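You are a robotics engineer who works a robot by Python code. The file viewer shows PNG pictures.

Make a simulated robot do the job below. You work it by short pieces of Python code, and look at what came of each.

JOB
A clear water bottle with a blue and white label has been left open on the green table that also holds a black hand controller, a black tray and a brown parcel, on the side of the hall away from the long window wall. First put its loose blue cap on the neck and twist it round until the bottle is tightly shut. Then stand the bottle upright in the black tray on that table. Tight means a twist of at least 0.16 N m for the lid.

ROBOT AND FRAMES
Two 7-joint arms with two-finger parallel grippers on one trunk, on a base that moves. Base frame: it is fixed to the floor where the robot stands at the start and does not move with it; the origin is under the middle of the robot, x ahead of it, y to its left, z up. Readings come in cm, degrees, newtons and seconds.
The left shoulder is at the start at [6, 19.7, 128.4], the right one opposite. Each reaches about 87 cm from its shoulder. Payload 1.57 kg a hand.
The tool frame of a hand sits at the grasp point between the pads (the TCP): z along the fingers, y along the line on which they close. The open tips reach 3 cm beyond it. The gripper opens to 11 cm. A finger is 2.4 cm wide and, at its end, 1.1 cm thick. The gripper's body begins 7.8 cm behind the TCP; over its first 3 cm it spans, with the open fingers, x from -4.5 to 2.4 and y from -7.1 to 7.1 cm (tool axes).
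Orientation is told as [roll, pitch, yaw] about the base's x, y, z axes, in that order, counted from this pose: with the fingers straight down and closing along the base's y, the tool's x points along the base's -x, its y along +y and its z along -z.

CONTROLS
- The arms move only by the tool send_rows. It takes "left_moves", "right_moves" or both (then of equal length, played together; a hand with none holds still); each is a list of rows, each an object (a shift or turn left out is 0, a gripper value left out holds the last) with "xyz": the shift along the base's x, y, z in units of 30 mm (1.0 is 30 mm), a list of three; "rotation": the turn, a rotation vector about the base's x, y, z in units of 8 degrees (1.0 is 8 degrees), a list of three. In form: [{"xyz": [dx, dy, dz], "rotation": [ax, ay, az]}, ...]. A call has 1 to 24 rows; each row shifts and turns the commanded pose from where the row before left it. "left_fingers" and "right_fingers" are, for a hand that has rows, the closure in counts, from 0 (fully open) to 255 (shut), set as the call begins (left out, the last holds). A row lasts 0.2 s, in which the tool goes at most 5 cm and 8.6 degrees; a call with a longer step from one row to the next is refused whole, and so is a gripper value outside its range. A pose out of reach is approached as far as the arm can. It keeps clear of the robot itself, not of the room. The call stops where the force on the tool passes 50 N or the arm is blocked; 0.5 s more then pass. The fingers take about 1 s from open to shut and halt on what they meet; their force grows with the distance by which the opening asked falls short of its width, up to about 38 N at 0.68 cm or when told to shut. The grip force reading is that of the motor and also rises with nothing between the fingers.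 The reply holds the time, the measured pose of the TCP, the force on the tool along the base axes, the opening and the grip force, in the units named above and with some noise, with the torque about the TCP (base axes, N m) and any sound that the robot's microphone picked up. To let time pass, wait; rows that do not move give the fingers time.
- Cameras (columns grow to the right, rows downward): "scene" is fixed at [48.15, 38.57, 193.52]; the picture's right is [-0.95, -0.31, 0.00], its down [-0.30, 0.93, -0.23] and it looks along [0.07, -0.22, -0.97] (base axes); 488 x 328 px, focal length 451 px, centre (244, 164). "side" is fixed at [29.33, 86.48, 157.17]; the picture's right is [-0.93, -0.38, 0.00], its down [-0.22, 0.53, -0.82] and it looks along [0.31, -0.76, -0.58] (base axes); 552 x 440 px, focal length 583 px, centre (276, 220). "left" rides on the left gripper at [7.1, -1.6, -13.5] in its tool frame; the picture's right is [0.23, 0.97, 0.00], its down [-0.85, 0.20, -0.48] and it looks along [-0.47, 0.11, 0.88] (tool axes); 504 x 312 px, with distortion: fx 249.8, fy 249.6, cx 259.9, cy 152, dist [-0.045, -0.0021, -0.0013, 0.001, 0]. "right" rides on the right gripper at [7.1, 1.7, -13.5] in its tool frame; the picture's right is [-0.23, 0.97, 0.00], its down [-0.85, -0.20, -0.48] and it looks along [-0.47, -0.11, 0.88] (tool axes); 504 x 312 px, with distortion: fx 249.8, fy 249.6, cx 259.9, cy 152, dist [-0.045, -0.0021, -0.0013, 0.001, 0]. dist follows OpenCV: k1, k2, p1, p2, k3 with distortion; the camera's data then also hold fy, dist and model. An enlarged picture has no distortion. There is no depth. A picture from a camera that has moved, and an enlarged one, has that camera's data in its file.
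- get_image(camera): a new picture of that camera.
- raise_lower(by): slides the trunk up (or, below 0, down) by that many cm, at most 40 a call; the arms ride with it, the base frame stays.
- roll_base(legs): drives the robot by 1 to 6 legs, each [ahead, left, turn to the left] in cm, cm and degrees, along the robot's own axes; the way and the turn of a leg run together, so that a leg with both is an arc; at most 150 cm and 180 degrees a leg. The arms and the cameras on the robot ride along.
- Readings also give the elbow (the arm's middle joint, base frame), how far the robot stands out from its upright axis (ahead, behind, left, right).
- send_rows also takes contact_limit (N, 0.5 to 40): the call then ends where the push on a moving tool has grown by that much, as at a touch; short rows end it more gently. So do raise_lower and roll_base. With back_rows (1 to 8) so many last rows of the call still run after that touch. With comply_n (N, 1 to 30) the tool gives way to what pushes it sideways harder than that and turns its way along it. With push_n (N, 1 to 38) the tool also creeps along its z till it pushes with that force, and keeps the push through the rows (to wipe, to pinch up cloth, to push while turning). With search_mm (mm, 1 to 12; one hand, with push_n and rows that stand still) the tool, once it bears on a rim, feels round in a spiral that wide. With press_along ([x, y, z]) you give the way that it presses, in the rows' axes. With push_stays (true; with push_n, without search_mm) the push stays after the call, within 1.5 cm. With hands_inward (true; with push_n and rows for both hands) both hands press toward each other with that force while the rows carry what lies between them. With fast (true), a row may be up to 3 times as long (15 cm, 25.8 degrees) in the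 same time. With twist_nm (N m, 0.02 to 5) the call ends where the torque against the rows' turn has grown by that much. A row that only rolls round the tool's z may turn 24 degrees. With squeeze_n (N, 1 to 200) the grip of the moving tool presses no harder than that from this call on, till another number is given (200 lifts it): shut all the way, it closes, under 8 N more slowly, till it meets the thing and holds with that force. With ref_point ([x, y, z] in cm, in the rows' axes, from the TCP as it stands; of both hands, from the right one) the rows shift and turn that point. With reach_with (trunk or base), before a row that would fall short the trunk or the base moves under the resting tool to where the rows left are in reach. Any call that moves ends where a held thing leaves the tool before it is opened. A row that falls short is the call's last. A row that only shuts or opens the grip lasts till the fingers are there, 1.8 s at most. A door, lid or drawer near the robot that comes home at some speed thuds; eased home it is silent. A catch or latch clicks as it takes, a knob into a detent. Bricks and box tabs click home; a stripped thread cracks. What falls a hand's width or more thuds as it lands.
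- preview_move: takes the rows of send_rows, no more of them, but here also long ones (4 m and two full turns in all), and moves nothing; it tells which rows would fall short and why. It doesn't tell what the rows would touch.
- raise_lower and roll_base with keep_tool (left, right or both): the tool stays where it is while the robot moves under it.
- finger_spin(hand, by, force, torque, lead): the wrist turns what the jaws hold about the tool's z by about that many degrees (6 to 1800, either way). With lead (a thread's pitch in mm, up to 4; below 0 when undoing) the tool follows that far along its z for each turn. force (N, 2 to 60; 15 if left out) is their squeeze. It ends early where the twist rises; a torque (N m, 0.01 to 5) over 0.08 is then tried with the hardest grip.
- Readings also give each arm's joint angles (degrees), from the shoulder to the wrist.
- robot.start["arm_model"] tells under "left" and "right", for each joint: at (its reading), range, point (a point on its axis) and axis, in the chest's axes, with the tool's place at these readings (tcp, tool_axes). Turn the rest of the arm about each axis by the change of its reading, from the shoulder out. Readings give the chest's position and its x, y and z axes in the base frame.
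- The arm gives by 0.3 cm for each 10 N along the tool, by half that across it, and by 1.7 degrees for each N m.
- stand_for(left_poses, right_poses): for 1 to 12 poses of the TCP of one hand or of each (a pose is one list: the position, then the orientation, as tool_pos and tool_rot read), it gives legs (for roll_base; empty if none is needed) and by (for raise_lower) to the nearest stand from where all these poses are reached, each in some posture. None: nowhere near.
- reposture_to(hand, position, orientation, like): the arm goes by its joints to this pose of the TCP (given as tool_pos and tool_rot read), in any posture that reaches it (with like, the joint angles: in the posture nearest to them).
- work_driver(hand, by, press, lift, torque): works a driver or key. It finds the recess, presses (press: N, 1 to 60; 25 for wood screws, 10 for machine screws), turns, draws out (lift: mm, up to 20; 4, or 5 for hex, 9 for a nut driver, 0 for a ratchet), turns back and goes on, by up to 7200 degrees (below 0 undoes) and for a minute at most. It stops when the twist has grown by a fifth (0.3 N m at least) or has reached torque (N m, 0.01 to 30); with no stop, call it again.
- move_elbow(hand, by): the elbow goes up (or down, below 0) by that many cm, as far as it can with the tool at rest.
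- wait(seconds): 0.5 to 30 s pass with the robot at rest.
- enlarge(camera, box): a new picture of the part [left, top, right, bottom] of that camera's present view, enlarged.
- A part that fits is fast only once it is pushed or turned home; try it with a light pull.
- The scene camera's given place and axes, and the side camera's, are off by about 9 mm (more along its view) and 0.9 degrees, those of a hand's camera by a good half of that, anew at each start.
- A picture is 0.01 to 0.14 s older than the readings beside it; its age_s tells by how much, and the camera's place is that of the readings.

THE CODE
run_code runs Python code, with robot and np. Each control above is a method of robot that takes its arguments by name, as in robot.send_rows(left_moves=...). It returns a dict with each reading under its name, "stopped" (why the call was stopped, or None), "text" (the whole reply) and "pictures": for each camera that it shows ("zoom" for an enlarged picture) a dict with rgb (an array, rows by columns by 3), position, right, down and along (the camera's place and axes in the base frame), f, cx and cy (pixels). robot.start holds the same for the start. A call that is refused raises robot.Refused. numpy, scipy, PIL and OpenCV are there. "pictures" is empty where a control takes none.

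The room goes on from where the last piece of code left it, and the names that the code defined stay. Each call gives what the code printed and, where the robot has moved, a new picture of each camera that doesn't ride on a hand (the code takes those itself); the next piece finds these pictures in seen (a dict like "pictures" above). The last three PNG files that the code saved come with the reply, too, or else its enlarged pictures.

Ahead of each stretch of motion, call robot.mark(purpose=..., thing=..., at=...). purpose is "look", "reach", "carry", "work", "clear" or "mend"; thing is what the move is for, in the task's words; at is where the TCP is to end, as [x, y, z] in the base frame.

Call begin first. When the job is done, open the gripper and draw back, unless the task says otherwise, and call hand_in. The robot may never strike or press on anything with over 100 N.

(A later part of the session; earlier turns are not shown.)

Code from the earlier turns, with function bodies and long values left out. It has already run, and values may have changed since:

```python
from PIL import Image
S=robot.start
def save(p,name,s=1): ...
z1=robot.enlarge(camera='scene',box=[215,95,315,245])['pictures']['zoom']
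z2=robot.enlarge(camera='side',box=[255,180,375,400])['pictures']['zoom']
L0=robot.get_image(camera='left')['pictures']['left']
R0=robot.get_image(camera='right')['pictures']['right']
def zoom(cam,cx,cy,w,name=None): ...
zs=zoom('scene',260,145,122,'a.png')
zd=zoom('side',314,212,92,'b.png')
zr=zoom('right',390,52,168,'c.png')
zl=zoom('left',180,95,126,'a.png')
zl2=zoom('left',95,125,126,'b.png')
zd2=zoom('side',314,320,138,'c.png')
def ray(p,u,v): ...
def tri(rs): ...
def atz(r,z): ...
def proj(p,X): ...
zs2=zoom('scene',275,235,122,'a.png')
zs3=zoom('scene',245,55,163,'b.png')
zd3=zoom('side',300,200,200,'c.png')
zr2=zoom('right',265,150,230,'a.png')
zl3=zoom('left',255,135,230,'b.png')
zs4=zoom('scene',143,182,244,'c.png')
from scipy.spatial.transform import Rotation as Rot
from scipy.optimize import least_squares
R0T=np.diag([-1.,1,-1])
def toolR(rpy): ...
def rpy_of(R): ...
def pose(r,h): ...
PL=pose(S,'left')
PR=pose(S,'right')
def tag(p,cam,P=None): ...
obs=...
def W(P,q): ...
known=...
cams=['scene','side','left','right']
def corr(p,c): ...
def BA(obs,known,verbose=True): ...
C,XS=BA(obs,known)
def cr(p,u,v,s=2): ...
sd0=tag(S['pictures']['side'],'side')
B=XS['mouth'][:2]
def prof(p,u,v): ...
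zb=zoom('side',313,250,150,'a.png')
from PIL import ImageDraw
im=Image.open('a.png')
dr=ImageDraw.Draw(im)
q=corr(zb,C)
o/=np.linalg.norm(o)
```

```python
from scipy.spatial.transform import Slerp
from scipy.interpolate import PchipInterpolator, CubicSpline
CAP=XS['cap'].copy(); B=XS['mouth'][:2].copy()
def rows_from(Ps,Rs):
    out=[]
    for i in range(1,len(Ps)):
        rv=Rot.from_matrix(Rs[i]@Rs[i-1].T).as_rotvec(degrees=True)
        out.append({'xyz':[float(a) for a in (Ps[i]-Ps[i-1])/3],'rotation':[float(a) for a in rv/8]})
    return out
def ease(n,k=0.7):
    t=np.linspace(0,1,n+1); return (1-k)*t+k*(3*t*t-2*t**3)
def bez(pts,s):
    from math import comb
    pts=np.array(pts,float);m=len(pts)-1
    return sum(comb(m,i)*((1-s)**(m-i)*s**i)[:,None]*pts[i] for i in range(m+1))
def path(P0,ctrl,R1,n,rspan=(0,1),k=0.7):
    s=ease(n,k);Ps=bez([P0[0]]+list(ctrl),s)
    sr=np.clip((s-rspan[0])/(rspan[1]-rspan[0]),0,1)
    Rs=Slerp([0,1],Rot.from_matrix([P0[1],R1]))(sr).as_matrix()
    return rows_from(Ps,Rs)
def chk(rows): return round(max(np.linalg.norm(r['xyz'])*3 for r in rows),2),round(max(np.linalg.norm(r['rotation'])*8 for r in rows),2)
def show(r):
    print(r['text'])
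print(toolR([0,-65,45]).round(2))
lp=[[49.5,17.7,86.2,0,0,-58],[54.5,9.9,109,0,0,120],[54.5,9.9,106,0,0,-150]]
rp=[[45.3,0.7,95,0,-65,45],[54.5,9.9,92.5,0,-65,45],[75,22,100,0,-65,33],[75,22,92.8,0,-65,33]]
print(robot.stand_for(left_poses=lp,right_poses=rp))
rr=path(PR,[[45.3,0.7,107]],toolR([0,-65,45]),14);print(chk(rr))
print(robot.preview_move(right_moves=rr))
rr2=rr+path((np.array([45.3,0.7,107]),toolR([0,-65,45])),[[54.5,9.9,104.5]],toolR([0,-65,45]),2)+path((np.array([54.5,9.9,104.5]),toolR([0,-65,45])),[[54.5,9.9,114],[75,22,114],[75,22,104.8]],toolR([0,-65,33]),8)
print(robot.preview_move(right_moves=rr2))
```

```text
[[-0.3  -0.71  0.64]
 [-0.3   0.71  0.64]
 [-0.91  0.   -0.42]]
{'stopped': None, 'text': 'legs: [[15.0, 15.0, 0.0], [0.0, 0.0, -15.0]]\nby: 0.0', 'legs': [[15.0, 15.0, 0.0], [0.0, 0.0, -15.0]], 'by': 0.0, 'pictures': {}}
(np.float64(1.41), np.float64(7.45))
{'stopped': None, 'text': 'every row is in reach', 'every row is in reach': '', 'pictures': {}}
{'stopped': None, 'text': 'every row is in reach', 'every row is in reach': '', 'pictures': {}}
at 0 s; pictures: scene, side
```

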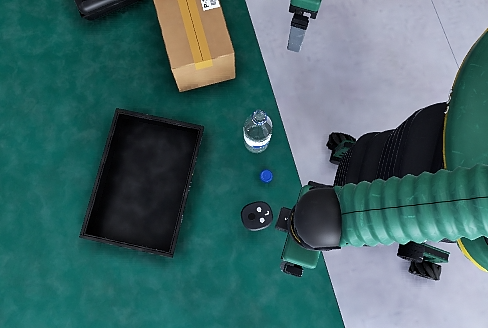

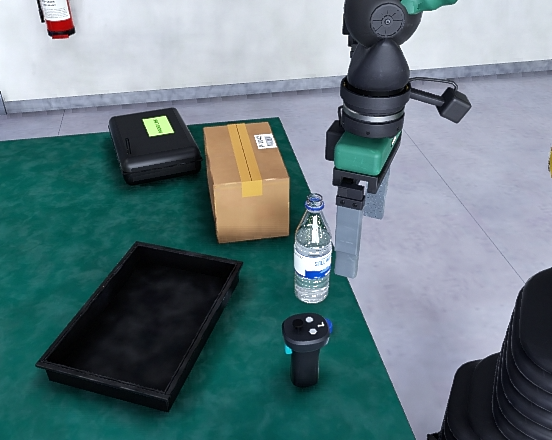

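```python
def yawrows(total,n): return [{'xyz':[0,0,0],'rotation':[0,0,total/n/8]} for _ in range(n)]
Pc=(np.array([49.5,17.7,98.2]),toolR([0,0,-58]))
ll=path(PL,[[49.5,17.7,117],Pc[0]],Pc[1],8)
ll+=path(Pc,[[49.5,17.7,124],[54.5,9.9,118]],toolR([0,0,100]),8)
print(robot.preview_move(left_moves=ll+yawrows(40,2)+yawrows(-330,6))['text'])
AM=S['arm_model']
def fk(h,q,r):
    m=AM[h];pts=[np.array(p,float) for p in m['point']]+[np.array(m['tcp'],float)];ax=[np.array(a,float) for a in m['axis']];T=np.array(m['tool_axes']).T
    for i in range(7):
        Rm=Rot.from_rotvec(ax[i]/np.linalg.norm(ax[i])*np.radians(q[i]-m['at'][i])).as_matrix()
        for j in range(i+1,8): pts[j]=pts[i]+Rm@(pts[j]-pts[i])
        for j in range(i+1,7): ax[j]=Rm@ax[j]
        T=Rm@T
    A=np.array(r['chest axes']).T;o=np.array(r['chest position'])
    return [o+A@p for p in pts],A@T
print(np.round(fk('left',S['left_joint angles'],S)[0],1))
```

```text
every row is in reach
[[  6.   19.6 118.4]
 [  6.   19.6 128.4]
 [  8.   20.1 137.5]
 [ 16.   22.4 157.9]
 [ 25.5  25.8 154.6]
 [ 41.1  31.6 141.8]
 [ 41.1  31.6 134.8]
 [ 41.1  31.6 117.5]]
at 0 s; pictures: scene, side
```

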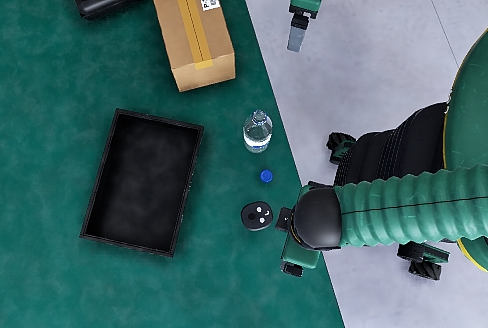

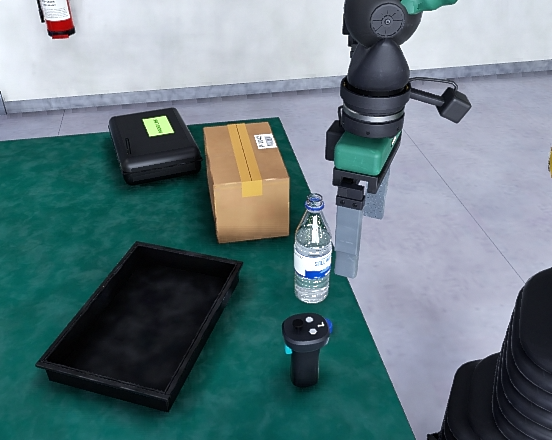

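```python
robot.mark(purpose='reach',thing='blue cap',at=[49.5,17.7,86.2])
r=robot.raise_lower(by=-12); print(r['stopped'],r['left_tool_pos'],r['right_tool_pos'])
if not r['stopped']:
    PL=pose(r,'left');PR=pose(r,'right')
    RL=toolR([0,0,-58]);RR=toolR([0,-65,45])
    ll=path(PL,[[47.5,20.5,105],[CAP[0],CAP[1],103],[CAP[0],CAP[1],92.5]],RL,13,rspan=(0,0.85))
    rr=path(PR,[[45,-3.5,100],[45.3,0.75,95.5]],RR,13)
    print(chk(ll),chk(rr),robot.preview_move(left_moves=ll,right_moves=rr)['text'])
    r=robot.send_rows(left_moves=ll,right_moves=rr,left_fingers=135,right_fingers=0);show(r)
def pic(cam,name=None,s=2):
    p=robot.get_image(camera=cam)['pictures'][cam];tag(p,cam)
    if name: save(p,name,s)
    return p
def zat(cam,X,w,name=None):
    p=pic(cam);u,v=proj(corr(p,C),X)
    return tag(zoom(cam,u,v,w,name),cam)
L1=pic('left','a.png');R1=pic('right','b.png')
```

```text
None [41.37, 31.75, 105.32] [51.45, -7.01, 106.1]
(np.float64(2.41), np.float64(7.06)) (np.float64(1.56), np.float64(8.06)) every row is in reach
t: 5.8
left_tool_pos: [49.43, 17.67, 92.66]
left_tool_rot: [-0.1, 0.0, -58.0]
left_force: [-0.6, -1.4, 1.1]
left_torque: [-0.01, -0.01, 0.03]
left_gripper_width: 5.15
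left_grip_force: 0.0
left_joint angles: [4.1, 36.9, 8.7, 105.0, -8.4, 38.8, -48.6]
left_elbow: [27.41, 20.84, 139.24]
right_tool_pos: [45.13, 0.69, 95.57]
right_tool_rot: [0.6, -64.9, 44.5]
right_force: [0.0, 0.9, -0.3]
right_torque: [0.0, 0.02, 0.0]
right_gripper_width: 11.0
right_grip_force: 0.0
right_joint angles: [24.9, 50.5, 35.0, 143.8, -28.8, -55.5, -29.8]
right_elbow: [30.45, -28.59, 133.88]
left joints allow a turn about the tool's z of: [160.0, -190.0]
right joints allow a turn about the tool's z of: [260.0, -180.0]
trunk travel left (down, up): [-65.9, 33.1]
robot x, y, heading: [-0.08, -0.07, 0.0]
stands out: [55.5, 32.1, 30.7, 35.5]
chest position: [0.23, 0.15, 116.29]
chest axes: [[1.0, 0.0, -0.0023], [0.0, 1.0, 0.0], [0.0023, 0.0, 1.0]]
at 6 s; pictures: scene, side, a.png, b.png
```

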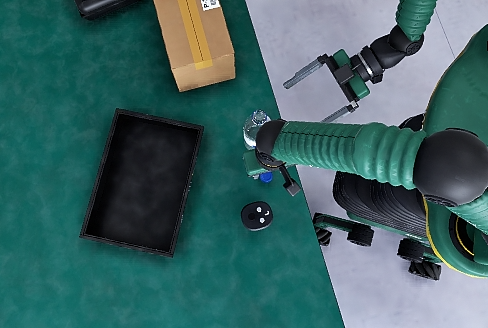

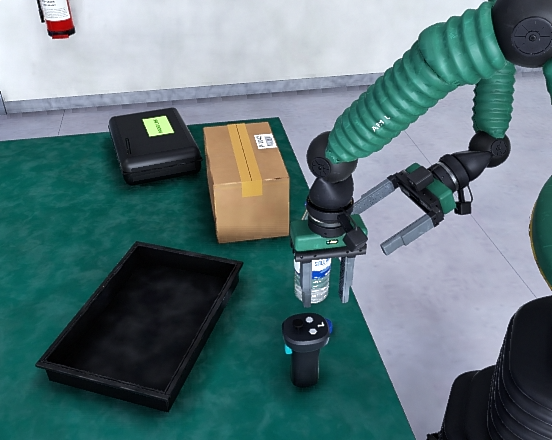

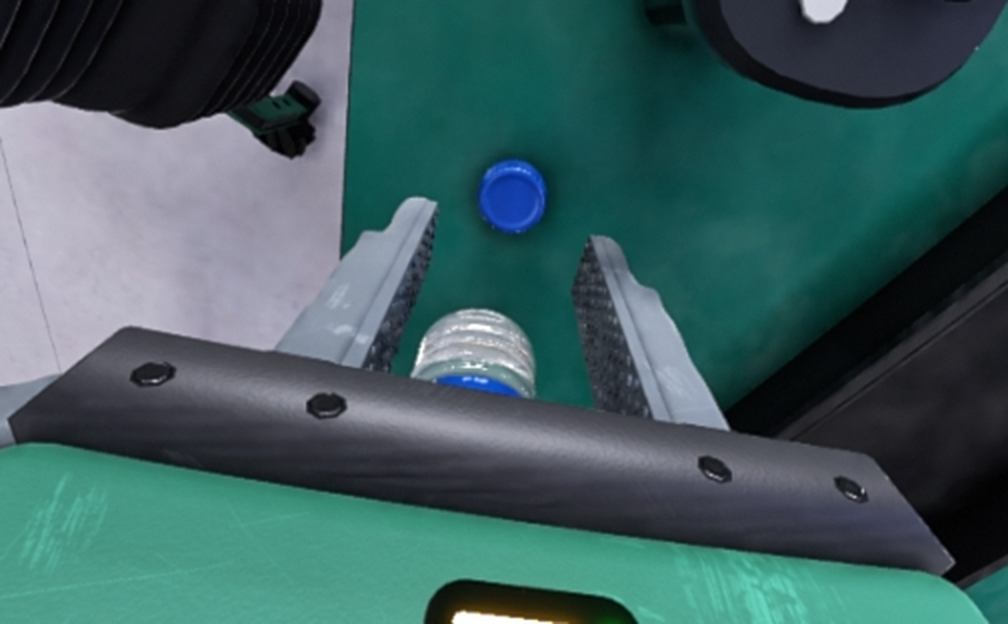

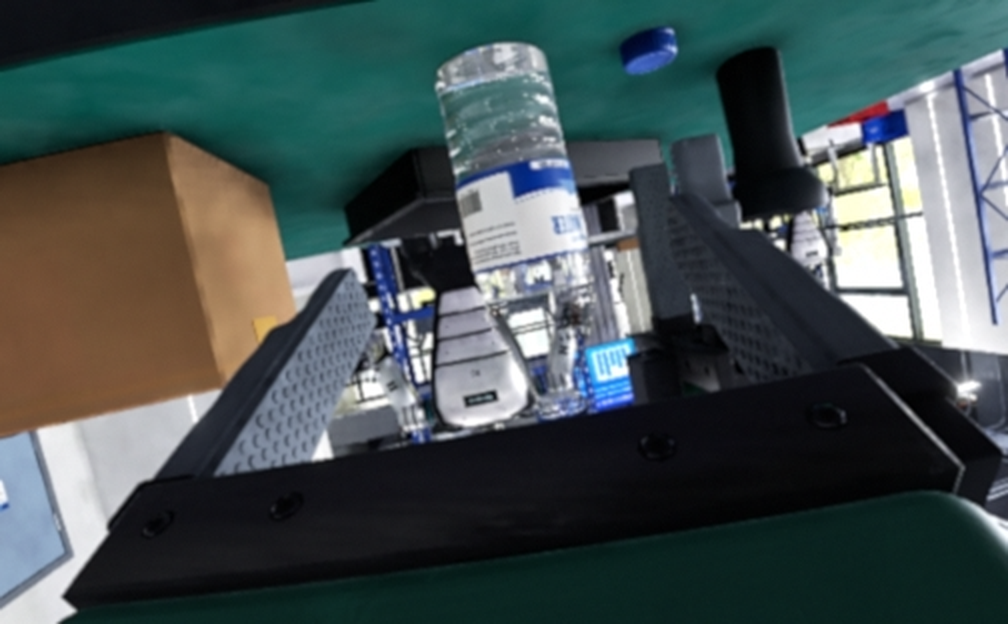

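```python
def circ(c,rad,n=72,R=np.eye(3)):
    a=np.linspace(0,2*np.pi,n,endpoint=False)
    return np.array(c,float)+(R@np.array([rad*np.cos(a),rad*np.sin(a),0*a])).T
def overlay(p,name,sets,s=2):
    save(p,name,s);im=Image.open(name);dr=ImageDraw.Draw(im);q=corr(p,C)
    for pts,col in sets:
        for u,v in np.atleast_2d(proj(q,pts))*s: dr.ellipse([u-1.2,v-1.2,u+1.2,v+1.2],fill=col)
    im.save(name)
def tips(r,h):
    P=pose(r,h);w=r[h+'_gripper_width']/2
    return np.array([W(P,[x,s*w,3]) for s in(-1,1) for x in np.linspace(-1.2,1.2,7)])
zl5=zat('left',CAP+[0.5,-1,0],126);zr5=zat('right',CAP+[0,0,2.5],150);zs5=zat('scene',CAP,82)
sets=[(circ(CAP,1.5,36),'red'),(circ([CAP[0],CAP[1],83],1.55,36),'yellow'),(tips(r,'left'),'magenta'),(CAP,'red')]
for z,n in((zl5,'a.png'),(zr5,'b.png'),(zs5,'c.png')): overlay(z,n,sets)
```

```text
at 6 s; pictures: a.png, b.png, c.png
```

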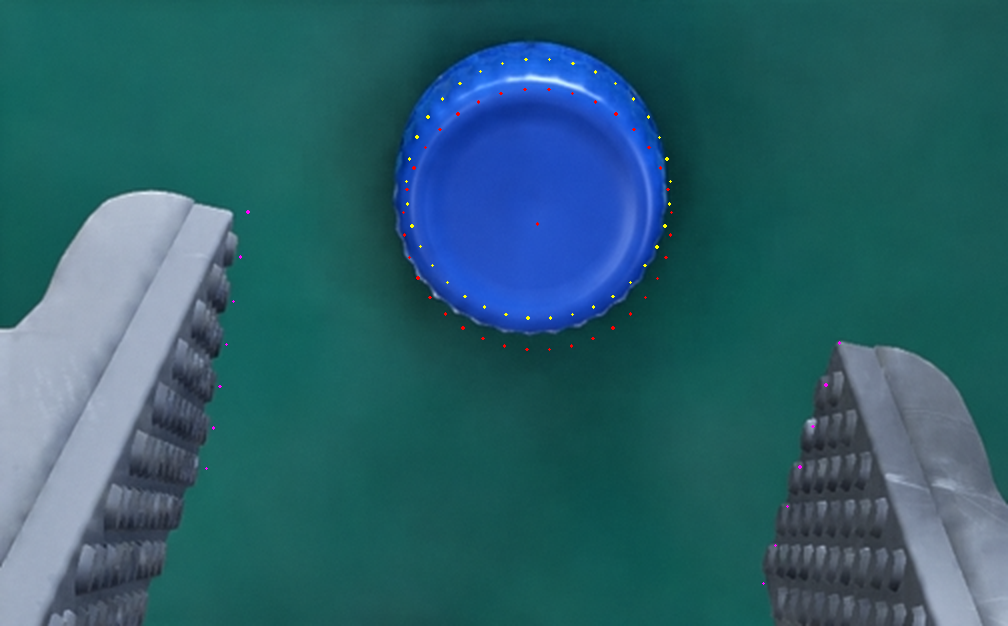

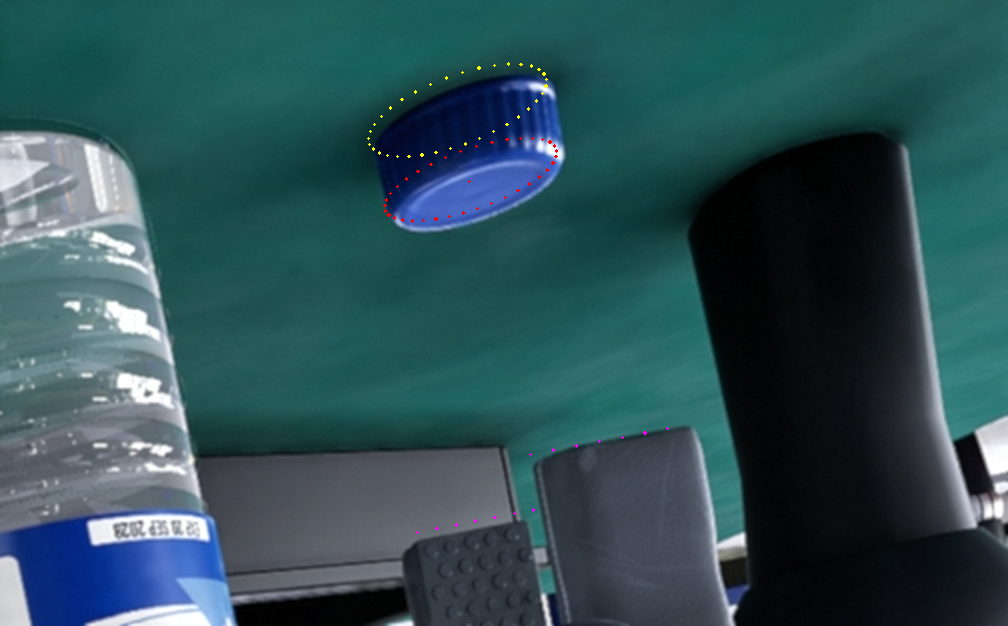

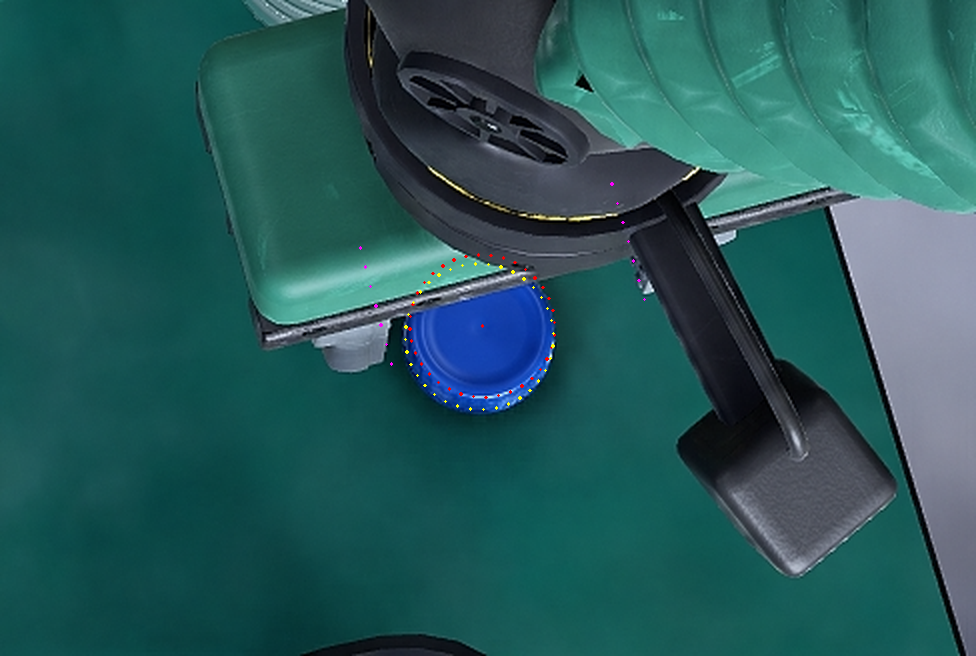

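```python
PL=pose(r,'left')
tgt=PL[0]+[-0.04,0.25,-6.33]
robot.mark(purpose='reach',thing='blue cap',at=[float(a) for a in tgt])
r=robot.send_rows(left_moves=path(PL,[tgt+[0,0,3],tgt],PL[1],5));show(r)
zl6=zat('left',CAP,140);zr6=zat('right',CAP+[0,0,1.5],100);zd6=zat('side',[52,14,95],200,'c.png')
P=pose(r,'left')
sets=[(circ(W(P,[0,0,1.95]),1.5,36),'red'),(circ(W(P,[0,0,3.2]),1.55,36),'yellow'),(tips(r,'left'),'magenta'),(W(P,[0,0,1.95]),'red')]
for z,n in((zl6,'a.png'),(zr6,'b.png')): overlay(z,n,sets)
```

```text
t: 7.3
left_tool_pos: [49.41, 17.85, 86.21]
left_tool_rot: [-0.1, 0.0, -58.0]
left_force: [-0.1, -0.5, 0.3]
left_torque: [0.0, 0.03, -0.01]
left_gripper_width: 5.15
left_grip_force: 0.0
left_joint angles: [3.2, 45.5, 7.1, 104.6, -10.0, 30.6, -47.6]
left_elbow: [30.45, 20.58, 135.61]
right_tool_pos: [45.14, 0.69, 95.56]
right_tool_rot: [0.7, -64.9, 44.5]
right_force: [-0.7, -0.3, 0.2]
right_torque: [-0.02, 0.01, 0.02]
right_gripper_width: 11.0
right_grip_force: 0.1
right_joint angles: [24.9, 50.5, 35.0, 143.8, -28.8, -55.5, -29.8]
right_elbow: [30.45, -28.59, 133.88]
left joints allow a turn about the tool's z of: [160.0, -190.0]
trunk travel left (down, up): [-65.9, 33.1]
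robot x, y, heading: [-0.08, -0.07, 0.0]
stands out: [55.4, 32.1, 30.7, 35.5]
chest position: [0.25, 0.15, 116.29]
chest axes: [[1.0, 0.0, -0.0025], [0.0, 1.0, 0.0], [0.0025, 0.0, 1.0]]
at 7 s; pictures: scene, side, c.png, a.png, b.png
```

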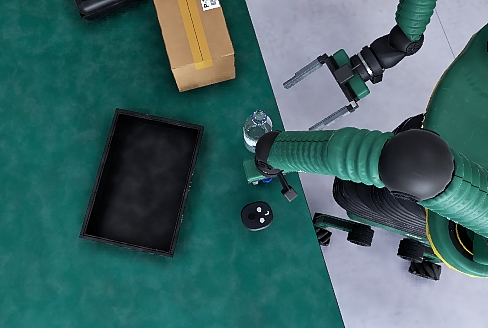

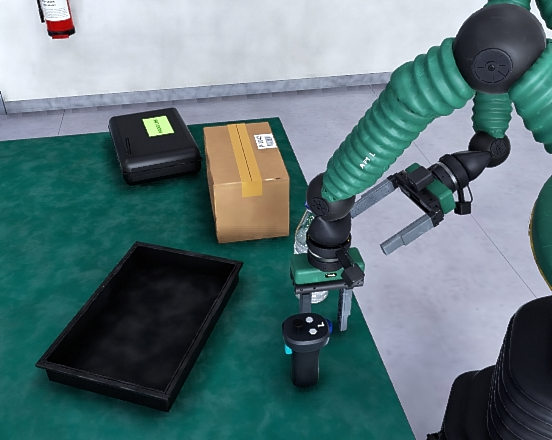

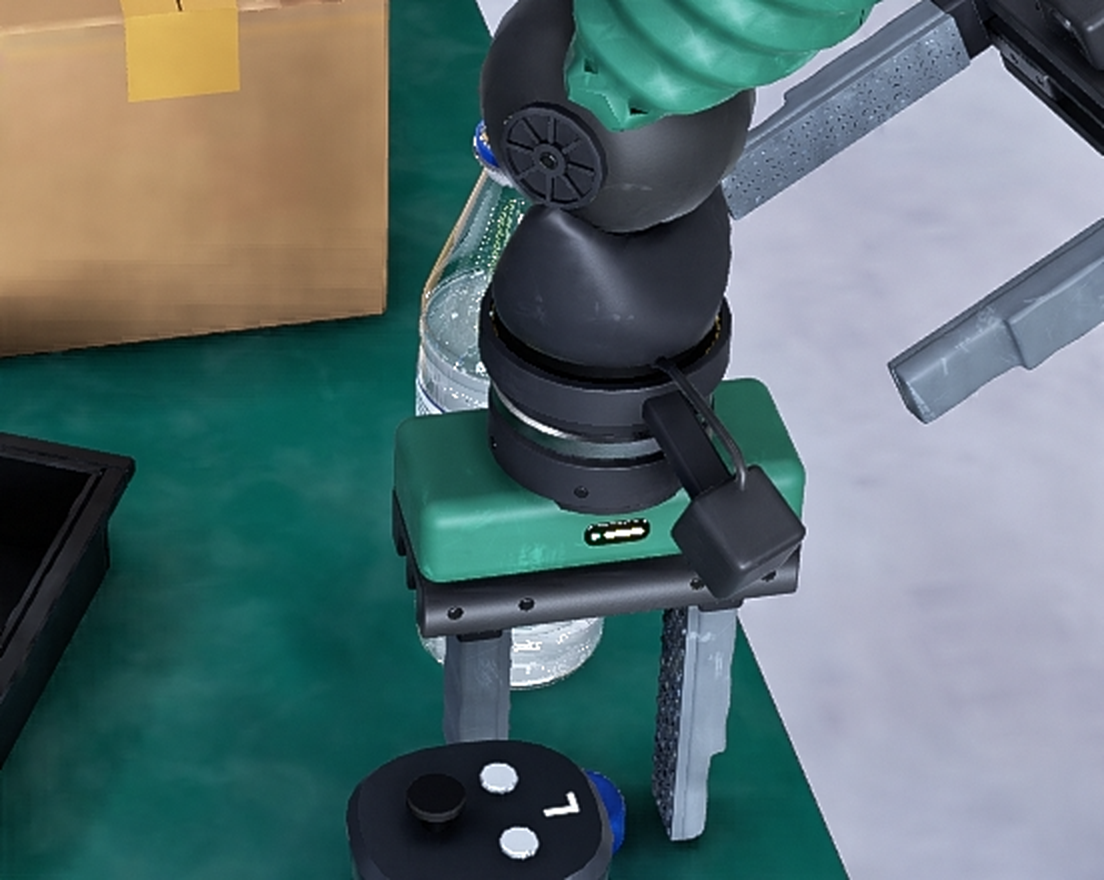

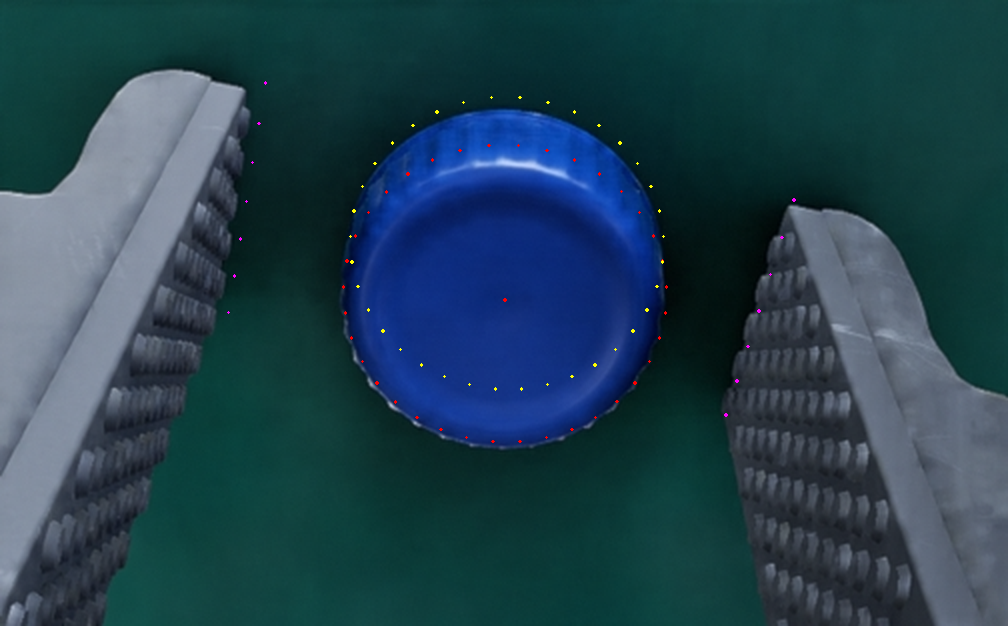

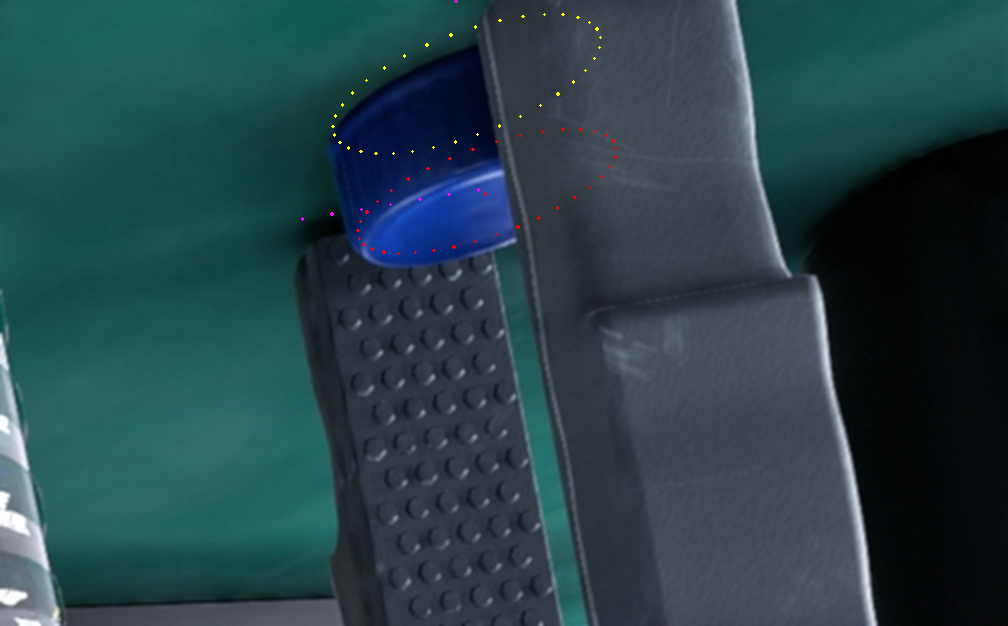

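```python
Z={'xyz':[0,0,0],'rotation':[0,0,0]}
r=robot.send_rows(left_moves=[Z],left_fingers=255,squeeze_n=28);show(r)
zl7=zat('left',CAP,140);zr7=zat('right',[B[0],B[1],90],260)
P=pose(r,'left')
sets=[(circ(W(P,[0,0,1.95]),1.5,36),'red'),(circ(W(P,[0,0,3.2]),1.55,36),'yellow'),(tips(r,'left'),'magenta'),(W(P,[0,0,1.95]),'red')]
overlay(zl7,'a.png',sets)
overlay(zr7,'b.png',[(circ([B[0],B[1],z],3.25,48),'red') for z in (89.3,94.3)]+[(tips(r,'right'),'magenta')])
zr8=zat('right',CAP+[0,0,1.5],100,'c.png')
```

```text
t: 8.7
left_tool_pos: [49.3, 17.95, 86.4]
left_tool_rot: [0.1, 0.0, -57.9]
left_force: [0.1, 0.5, 0.4]
left_mean force: [-0.03, 0.43, 0.88]
left_torque: [0.06, 0.0, 0.04]
left_gripper_width: 3.07
left_grip_force: 22.9
left_joint angles: [3.2, 45.2, 7.1, 104.9, -10.0, 30.2, -47.5]
left_elbow: [30.46, 20.58, 136.01]
right_tool_pos: [45.13, 0.7, 95.56]
right_tool_rot: [0.7, -64.9, 44.5]
right_force: [0.4, -0.3, -0.1]
right_mean force: [0.04, 0.25, -0.01]
right_torque: [0.01, -0.02, 0.02]
right_gripper_width: 11.0
right_grip_force: 0.1
right_joint angles: [24.9, 50.5, 35.0, 143.8, -28.8, -55.5, -29.8]
right_elbow: [30.45, -28.59, 133.88]
left joints allow a turn about the tool's z of: [160.0, -190.0]
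trunk travel left (down, up): [-65.9, 33.1]
robot x, y, heading: [-0.08, -0.07, 0.0]
stands out: [55.3, 32.1, 30.7, 35.5]
chest position: [0.22, 0.16, 116.29]
chest axes: [[1.0, 0.0, -0.0023], [0.0, 1.0, -0.0001], [0.0023, 0.0001, 1.0]]
at 9 s; pictures: scene, side, a.png, b.png, c.png
```

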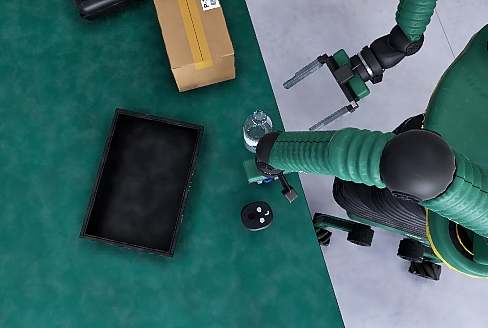

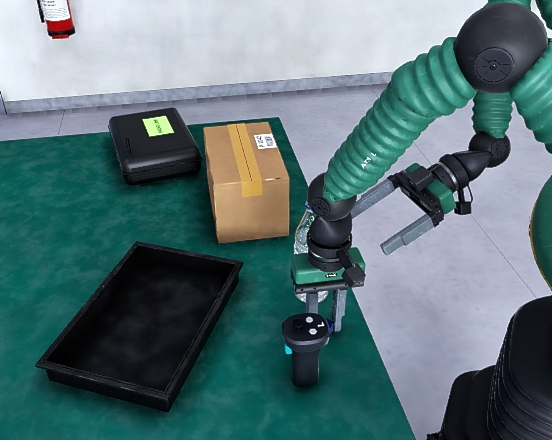

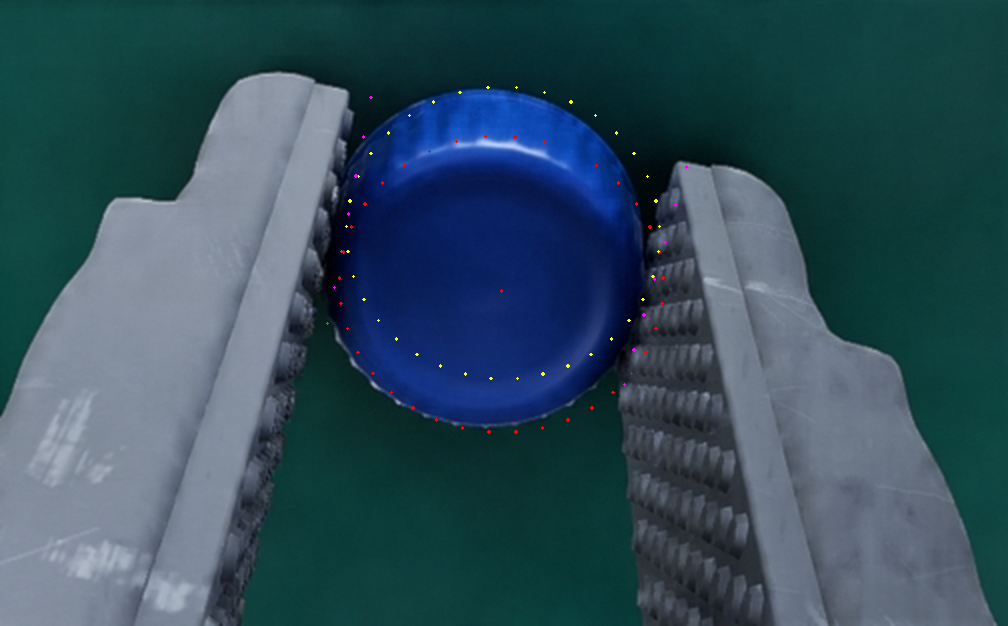

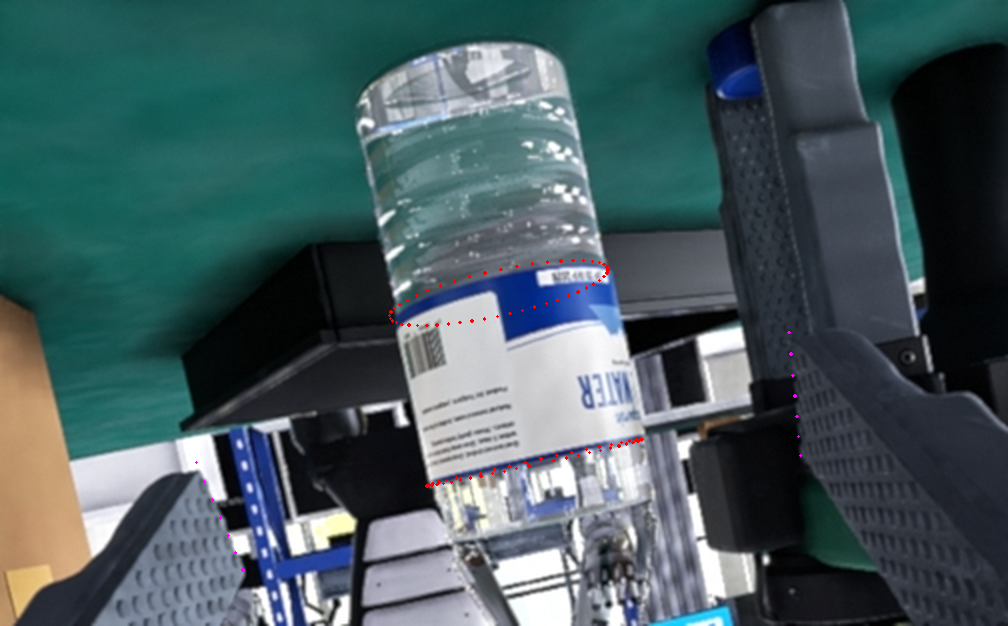

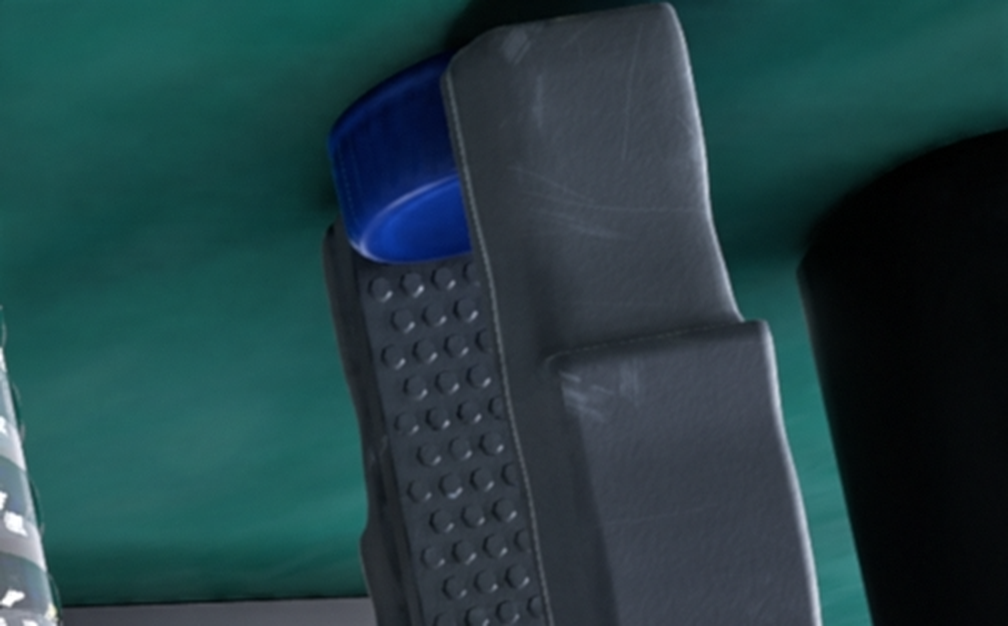

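```python
PL=pose(r,'left');PR=pose(r,'right')
n=24;i=np.arange(n+1)
sm=lambda t:(lambda t:3*t*t-2*t**3)(np.clip(t,0,1))
Bt=np.array([54.45,9.98])
z=PchipInterpolator([0,1,2,3,4,5,6,8,12,24],[PL[0][2],89,93.5,98.2,102.4,105.8,108.2,110.2,110.4,109.4])(i)
s=sm((i-5)/14)
Ps=np.c_[PL[0][:2]+s[:,None]*(Bt-PL[0][:2]),z]
w=np.r_[0,0,0,.5,.9,np.ones(17),.9,.5];cum=np.r_[0,np.cumsum(w)]/w.sum()
Rs=Slerp([0,1],Rot.from_matrix([PL[1],toolR([0,0,108])]))(np.clip(cum,0,1)).as_matrix()
ll=rows_from(Ps,Rs);print(chk(ll),ll[10])
rr=[Z]*7+path(PR,[[Bt[0]-2.5,Bt[1]-2.5,92.6],[Bt[0],Bt[1],92.2]],RR,17)
pv=robot.preview_move(left_moves=ll,right_moves=rr)['text'];print(pv)
if pv.startswith('every'):
    robot.mark(purpose='carry',thing='blue cap',at=[54.45,9.98,109.4])
    r=robot.send_rows(left_moves=ll,right_moves=rr);show(r)
    L2=pic('left','a.png');R2=pic('right');
    overlay(R2,'b.png',[(circ([B[0],B[1],z],3.25,48),'red') for z in (89.3,94.3)]+[(tips(r,'right'),'magenta')])
    zd8=zat('side',[B[0],B[1],105],92,'c.png')
```

```text
(np.float64(4.7), np.float64(8.38)) {'xyz': [0.17517006802721133, -0.27108843537414984, 0.011887254901964184], 'rotation': [-0.0008343212638371973, -0.00038993715477125026, 1.047348114014899]}
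every row is in reach
t: 13.9
left_tool_pos: [54.51, 9.89, 109.12]
left_tool_rot: [0.1, -0.1, 108.0]
left_force: [0.6, 0.4, 0.0]
left_torque: [0.03, -0.03, 0.01]
left_gripper_width: 3.07
left_grip_force: 22.6
left_joint angles: [-23.2, 31.8, -17.4, 79.5, 9.6, 70.2, 113.0]
left_elbow: [24.13, 12.98, 141.1]
right_tool_pos: [54.38, 9.8, 92.18]
right_tool_rot: [-0.8, -65.0, 45.8]
right_force: [0.0, -1.1, -0.4]
right_torque: [0.01, 0.01, -0.01]
right_gripper_width: 11.0
right_grip_force: 0.0
right_joint angles: [8.7, 61.2, 35.4, 117.9, -18.9, -45.6, -30.3]
right_elbow: [34.64, -21.63, 128.79]
left joints allow a turn about the tool's z of: [320.0, -60.0]
right joints allow a turn about the tool's z of: [190.0, -120.0]
trunk travel left (down, up): [-65.9, 33.1]
robot x, y, heading: [-0.08, -0.07, 0.0]
stands out: [61.4, 32.1, 30.7, 29.4]
chest position: [0.27, 0.15, 116.29]
chest axes: [[1.0, 0.0, -0.0027], [0.0, 1.0, 0.0], [0.0027, 0.0, 1.0]]
at 14 s; pictures: scene, side, a.png, b.png, c.png
```

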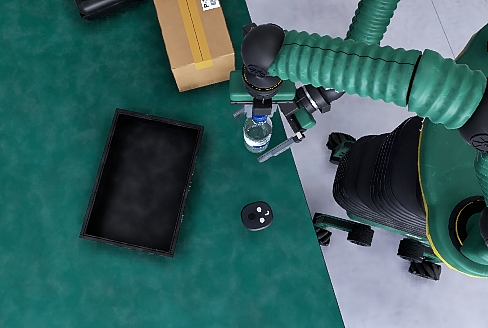

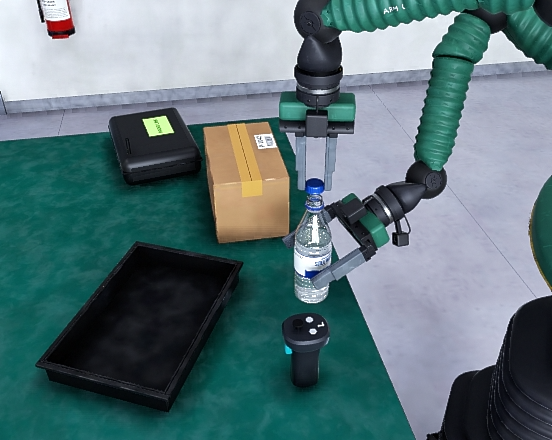

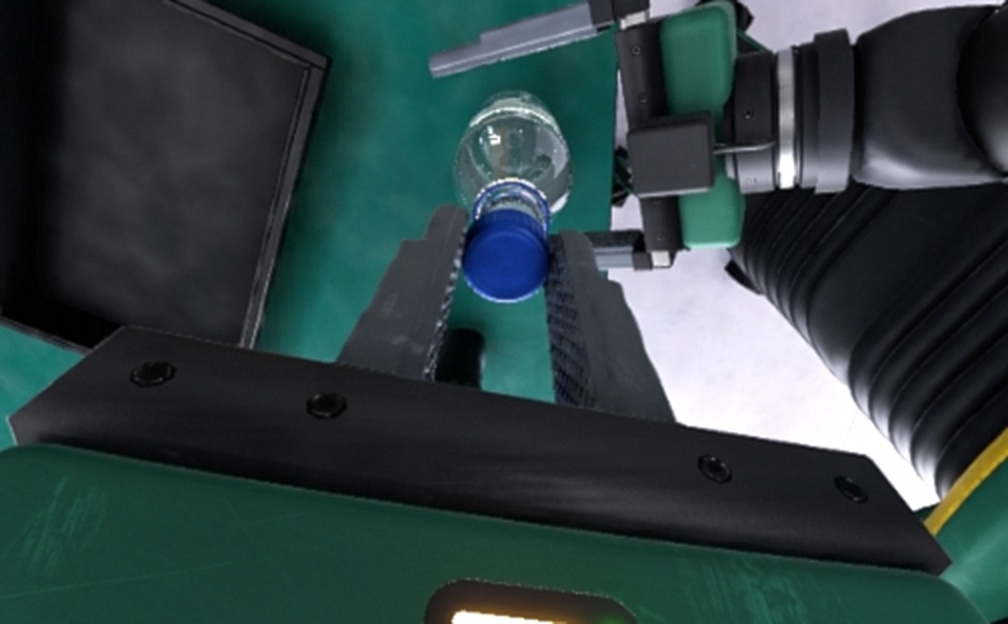

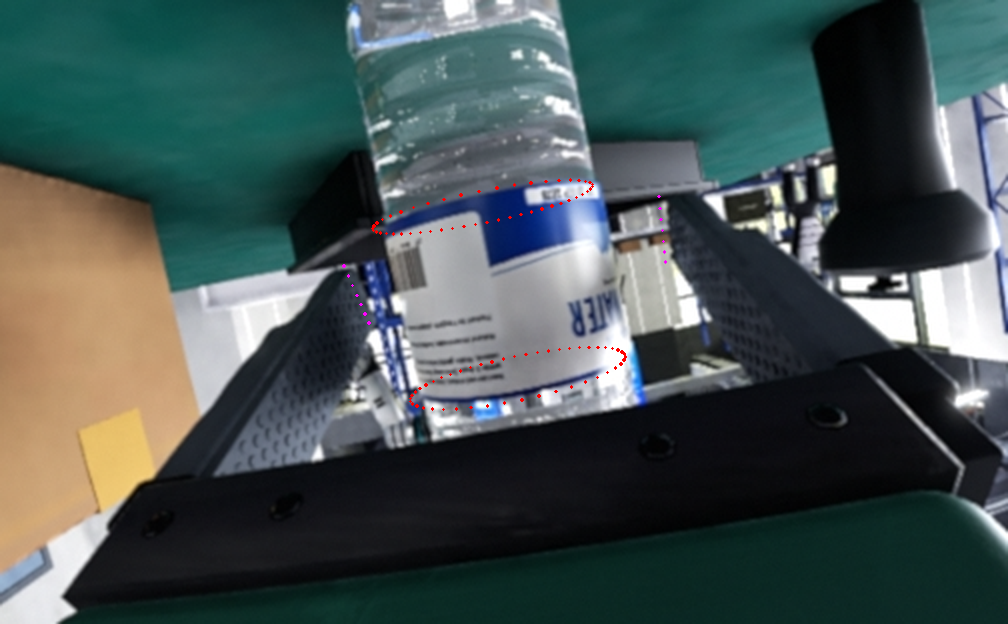

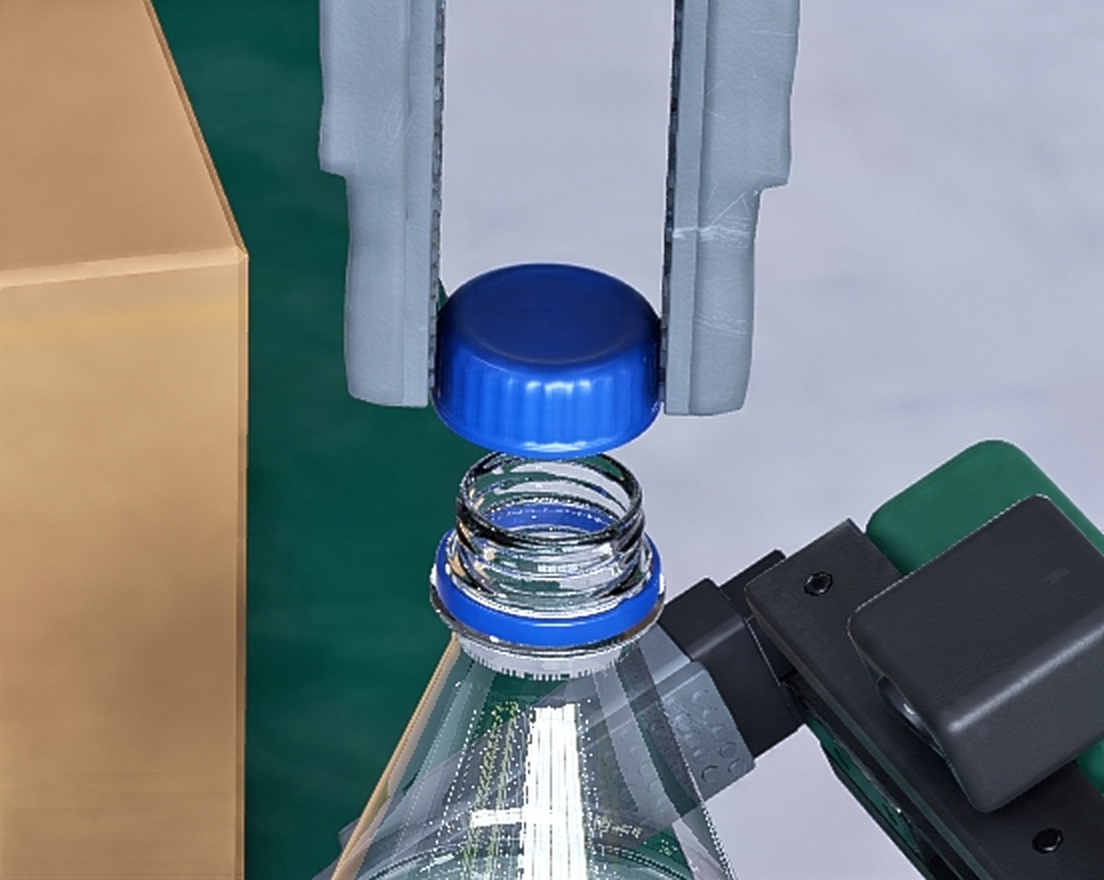

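```python
robot.mark(purpose='reach',thing='water bottle',at=[54.3,9.9,92.2])
r=robot.send_rows(right_moves=[{'xyz':[-0.085/3,0.085/3,0],'rotation':[0,0,0]}]+[Z]*5,right_fingers=255,squeeze_n=20);show(r)
zd9=zat('side',[B[0],B[1],105],92,'a.png');zs9=zat('scene',[B[0],B[1],105],60,'b.png');zl9=zat('left',[B[0],B[1],104.5],126,'c.png')
```

```text
t: 15.7
left_tool_pos: [54.5, 9.88, 109.13]
left_tool_rot: [0.1, -0.1, 107.9]
left_force: [0.4, -0.5, 0.2]
left_mean force: [-0.1, 0.05, 0.04]
left_torque: [0.02, -0.01, 0.01]
left_gripper_width: 3.07
left_grip_force: 22.6
left_joint angles: [-23.2, 31.8, -17.3, 79.5, 9.6, 70.2, 112.9]
left_elbow: [24.13, 12.98, 141.1]
right_tool_pos: [54.36, 10.05, 92.18]
right_tool_rot: [-0.6, -65.1, 45.6]
right_force: [-0.4, -0.6, -0.7]
right_mean force: [-0.07, 0.26, 0.05]
right_torque: [0.04, 0.0, 0.01]
right_gripper_width: 7.04
right_grip_force: 0.1
right_joint angles: [8.7, 61.3, 35.4, 118.0, -18.9, -45.8, -30.3]
right_elbow: [34.64, -21.63, 128.79]
right joints allow a turn about the tool's z of: [190.0, -120.0]
trunk travel left (down, up): [-65.9, 33.1]
robot x, y, heading: [-0.08, -0.07, 0.0]
stands out: [60.6, 32.1, 30.7, 29.4]
chest position: [0.27, 0.14, 116.29]
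chest axes: [[1.0, 0.0, -0.0027], [0.0, 1.0, 0.0001], [0.0027, -0.0001, 1.0]]
at 16 s; pictures: scene, side, a.png, b.png, c.png
```

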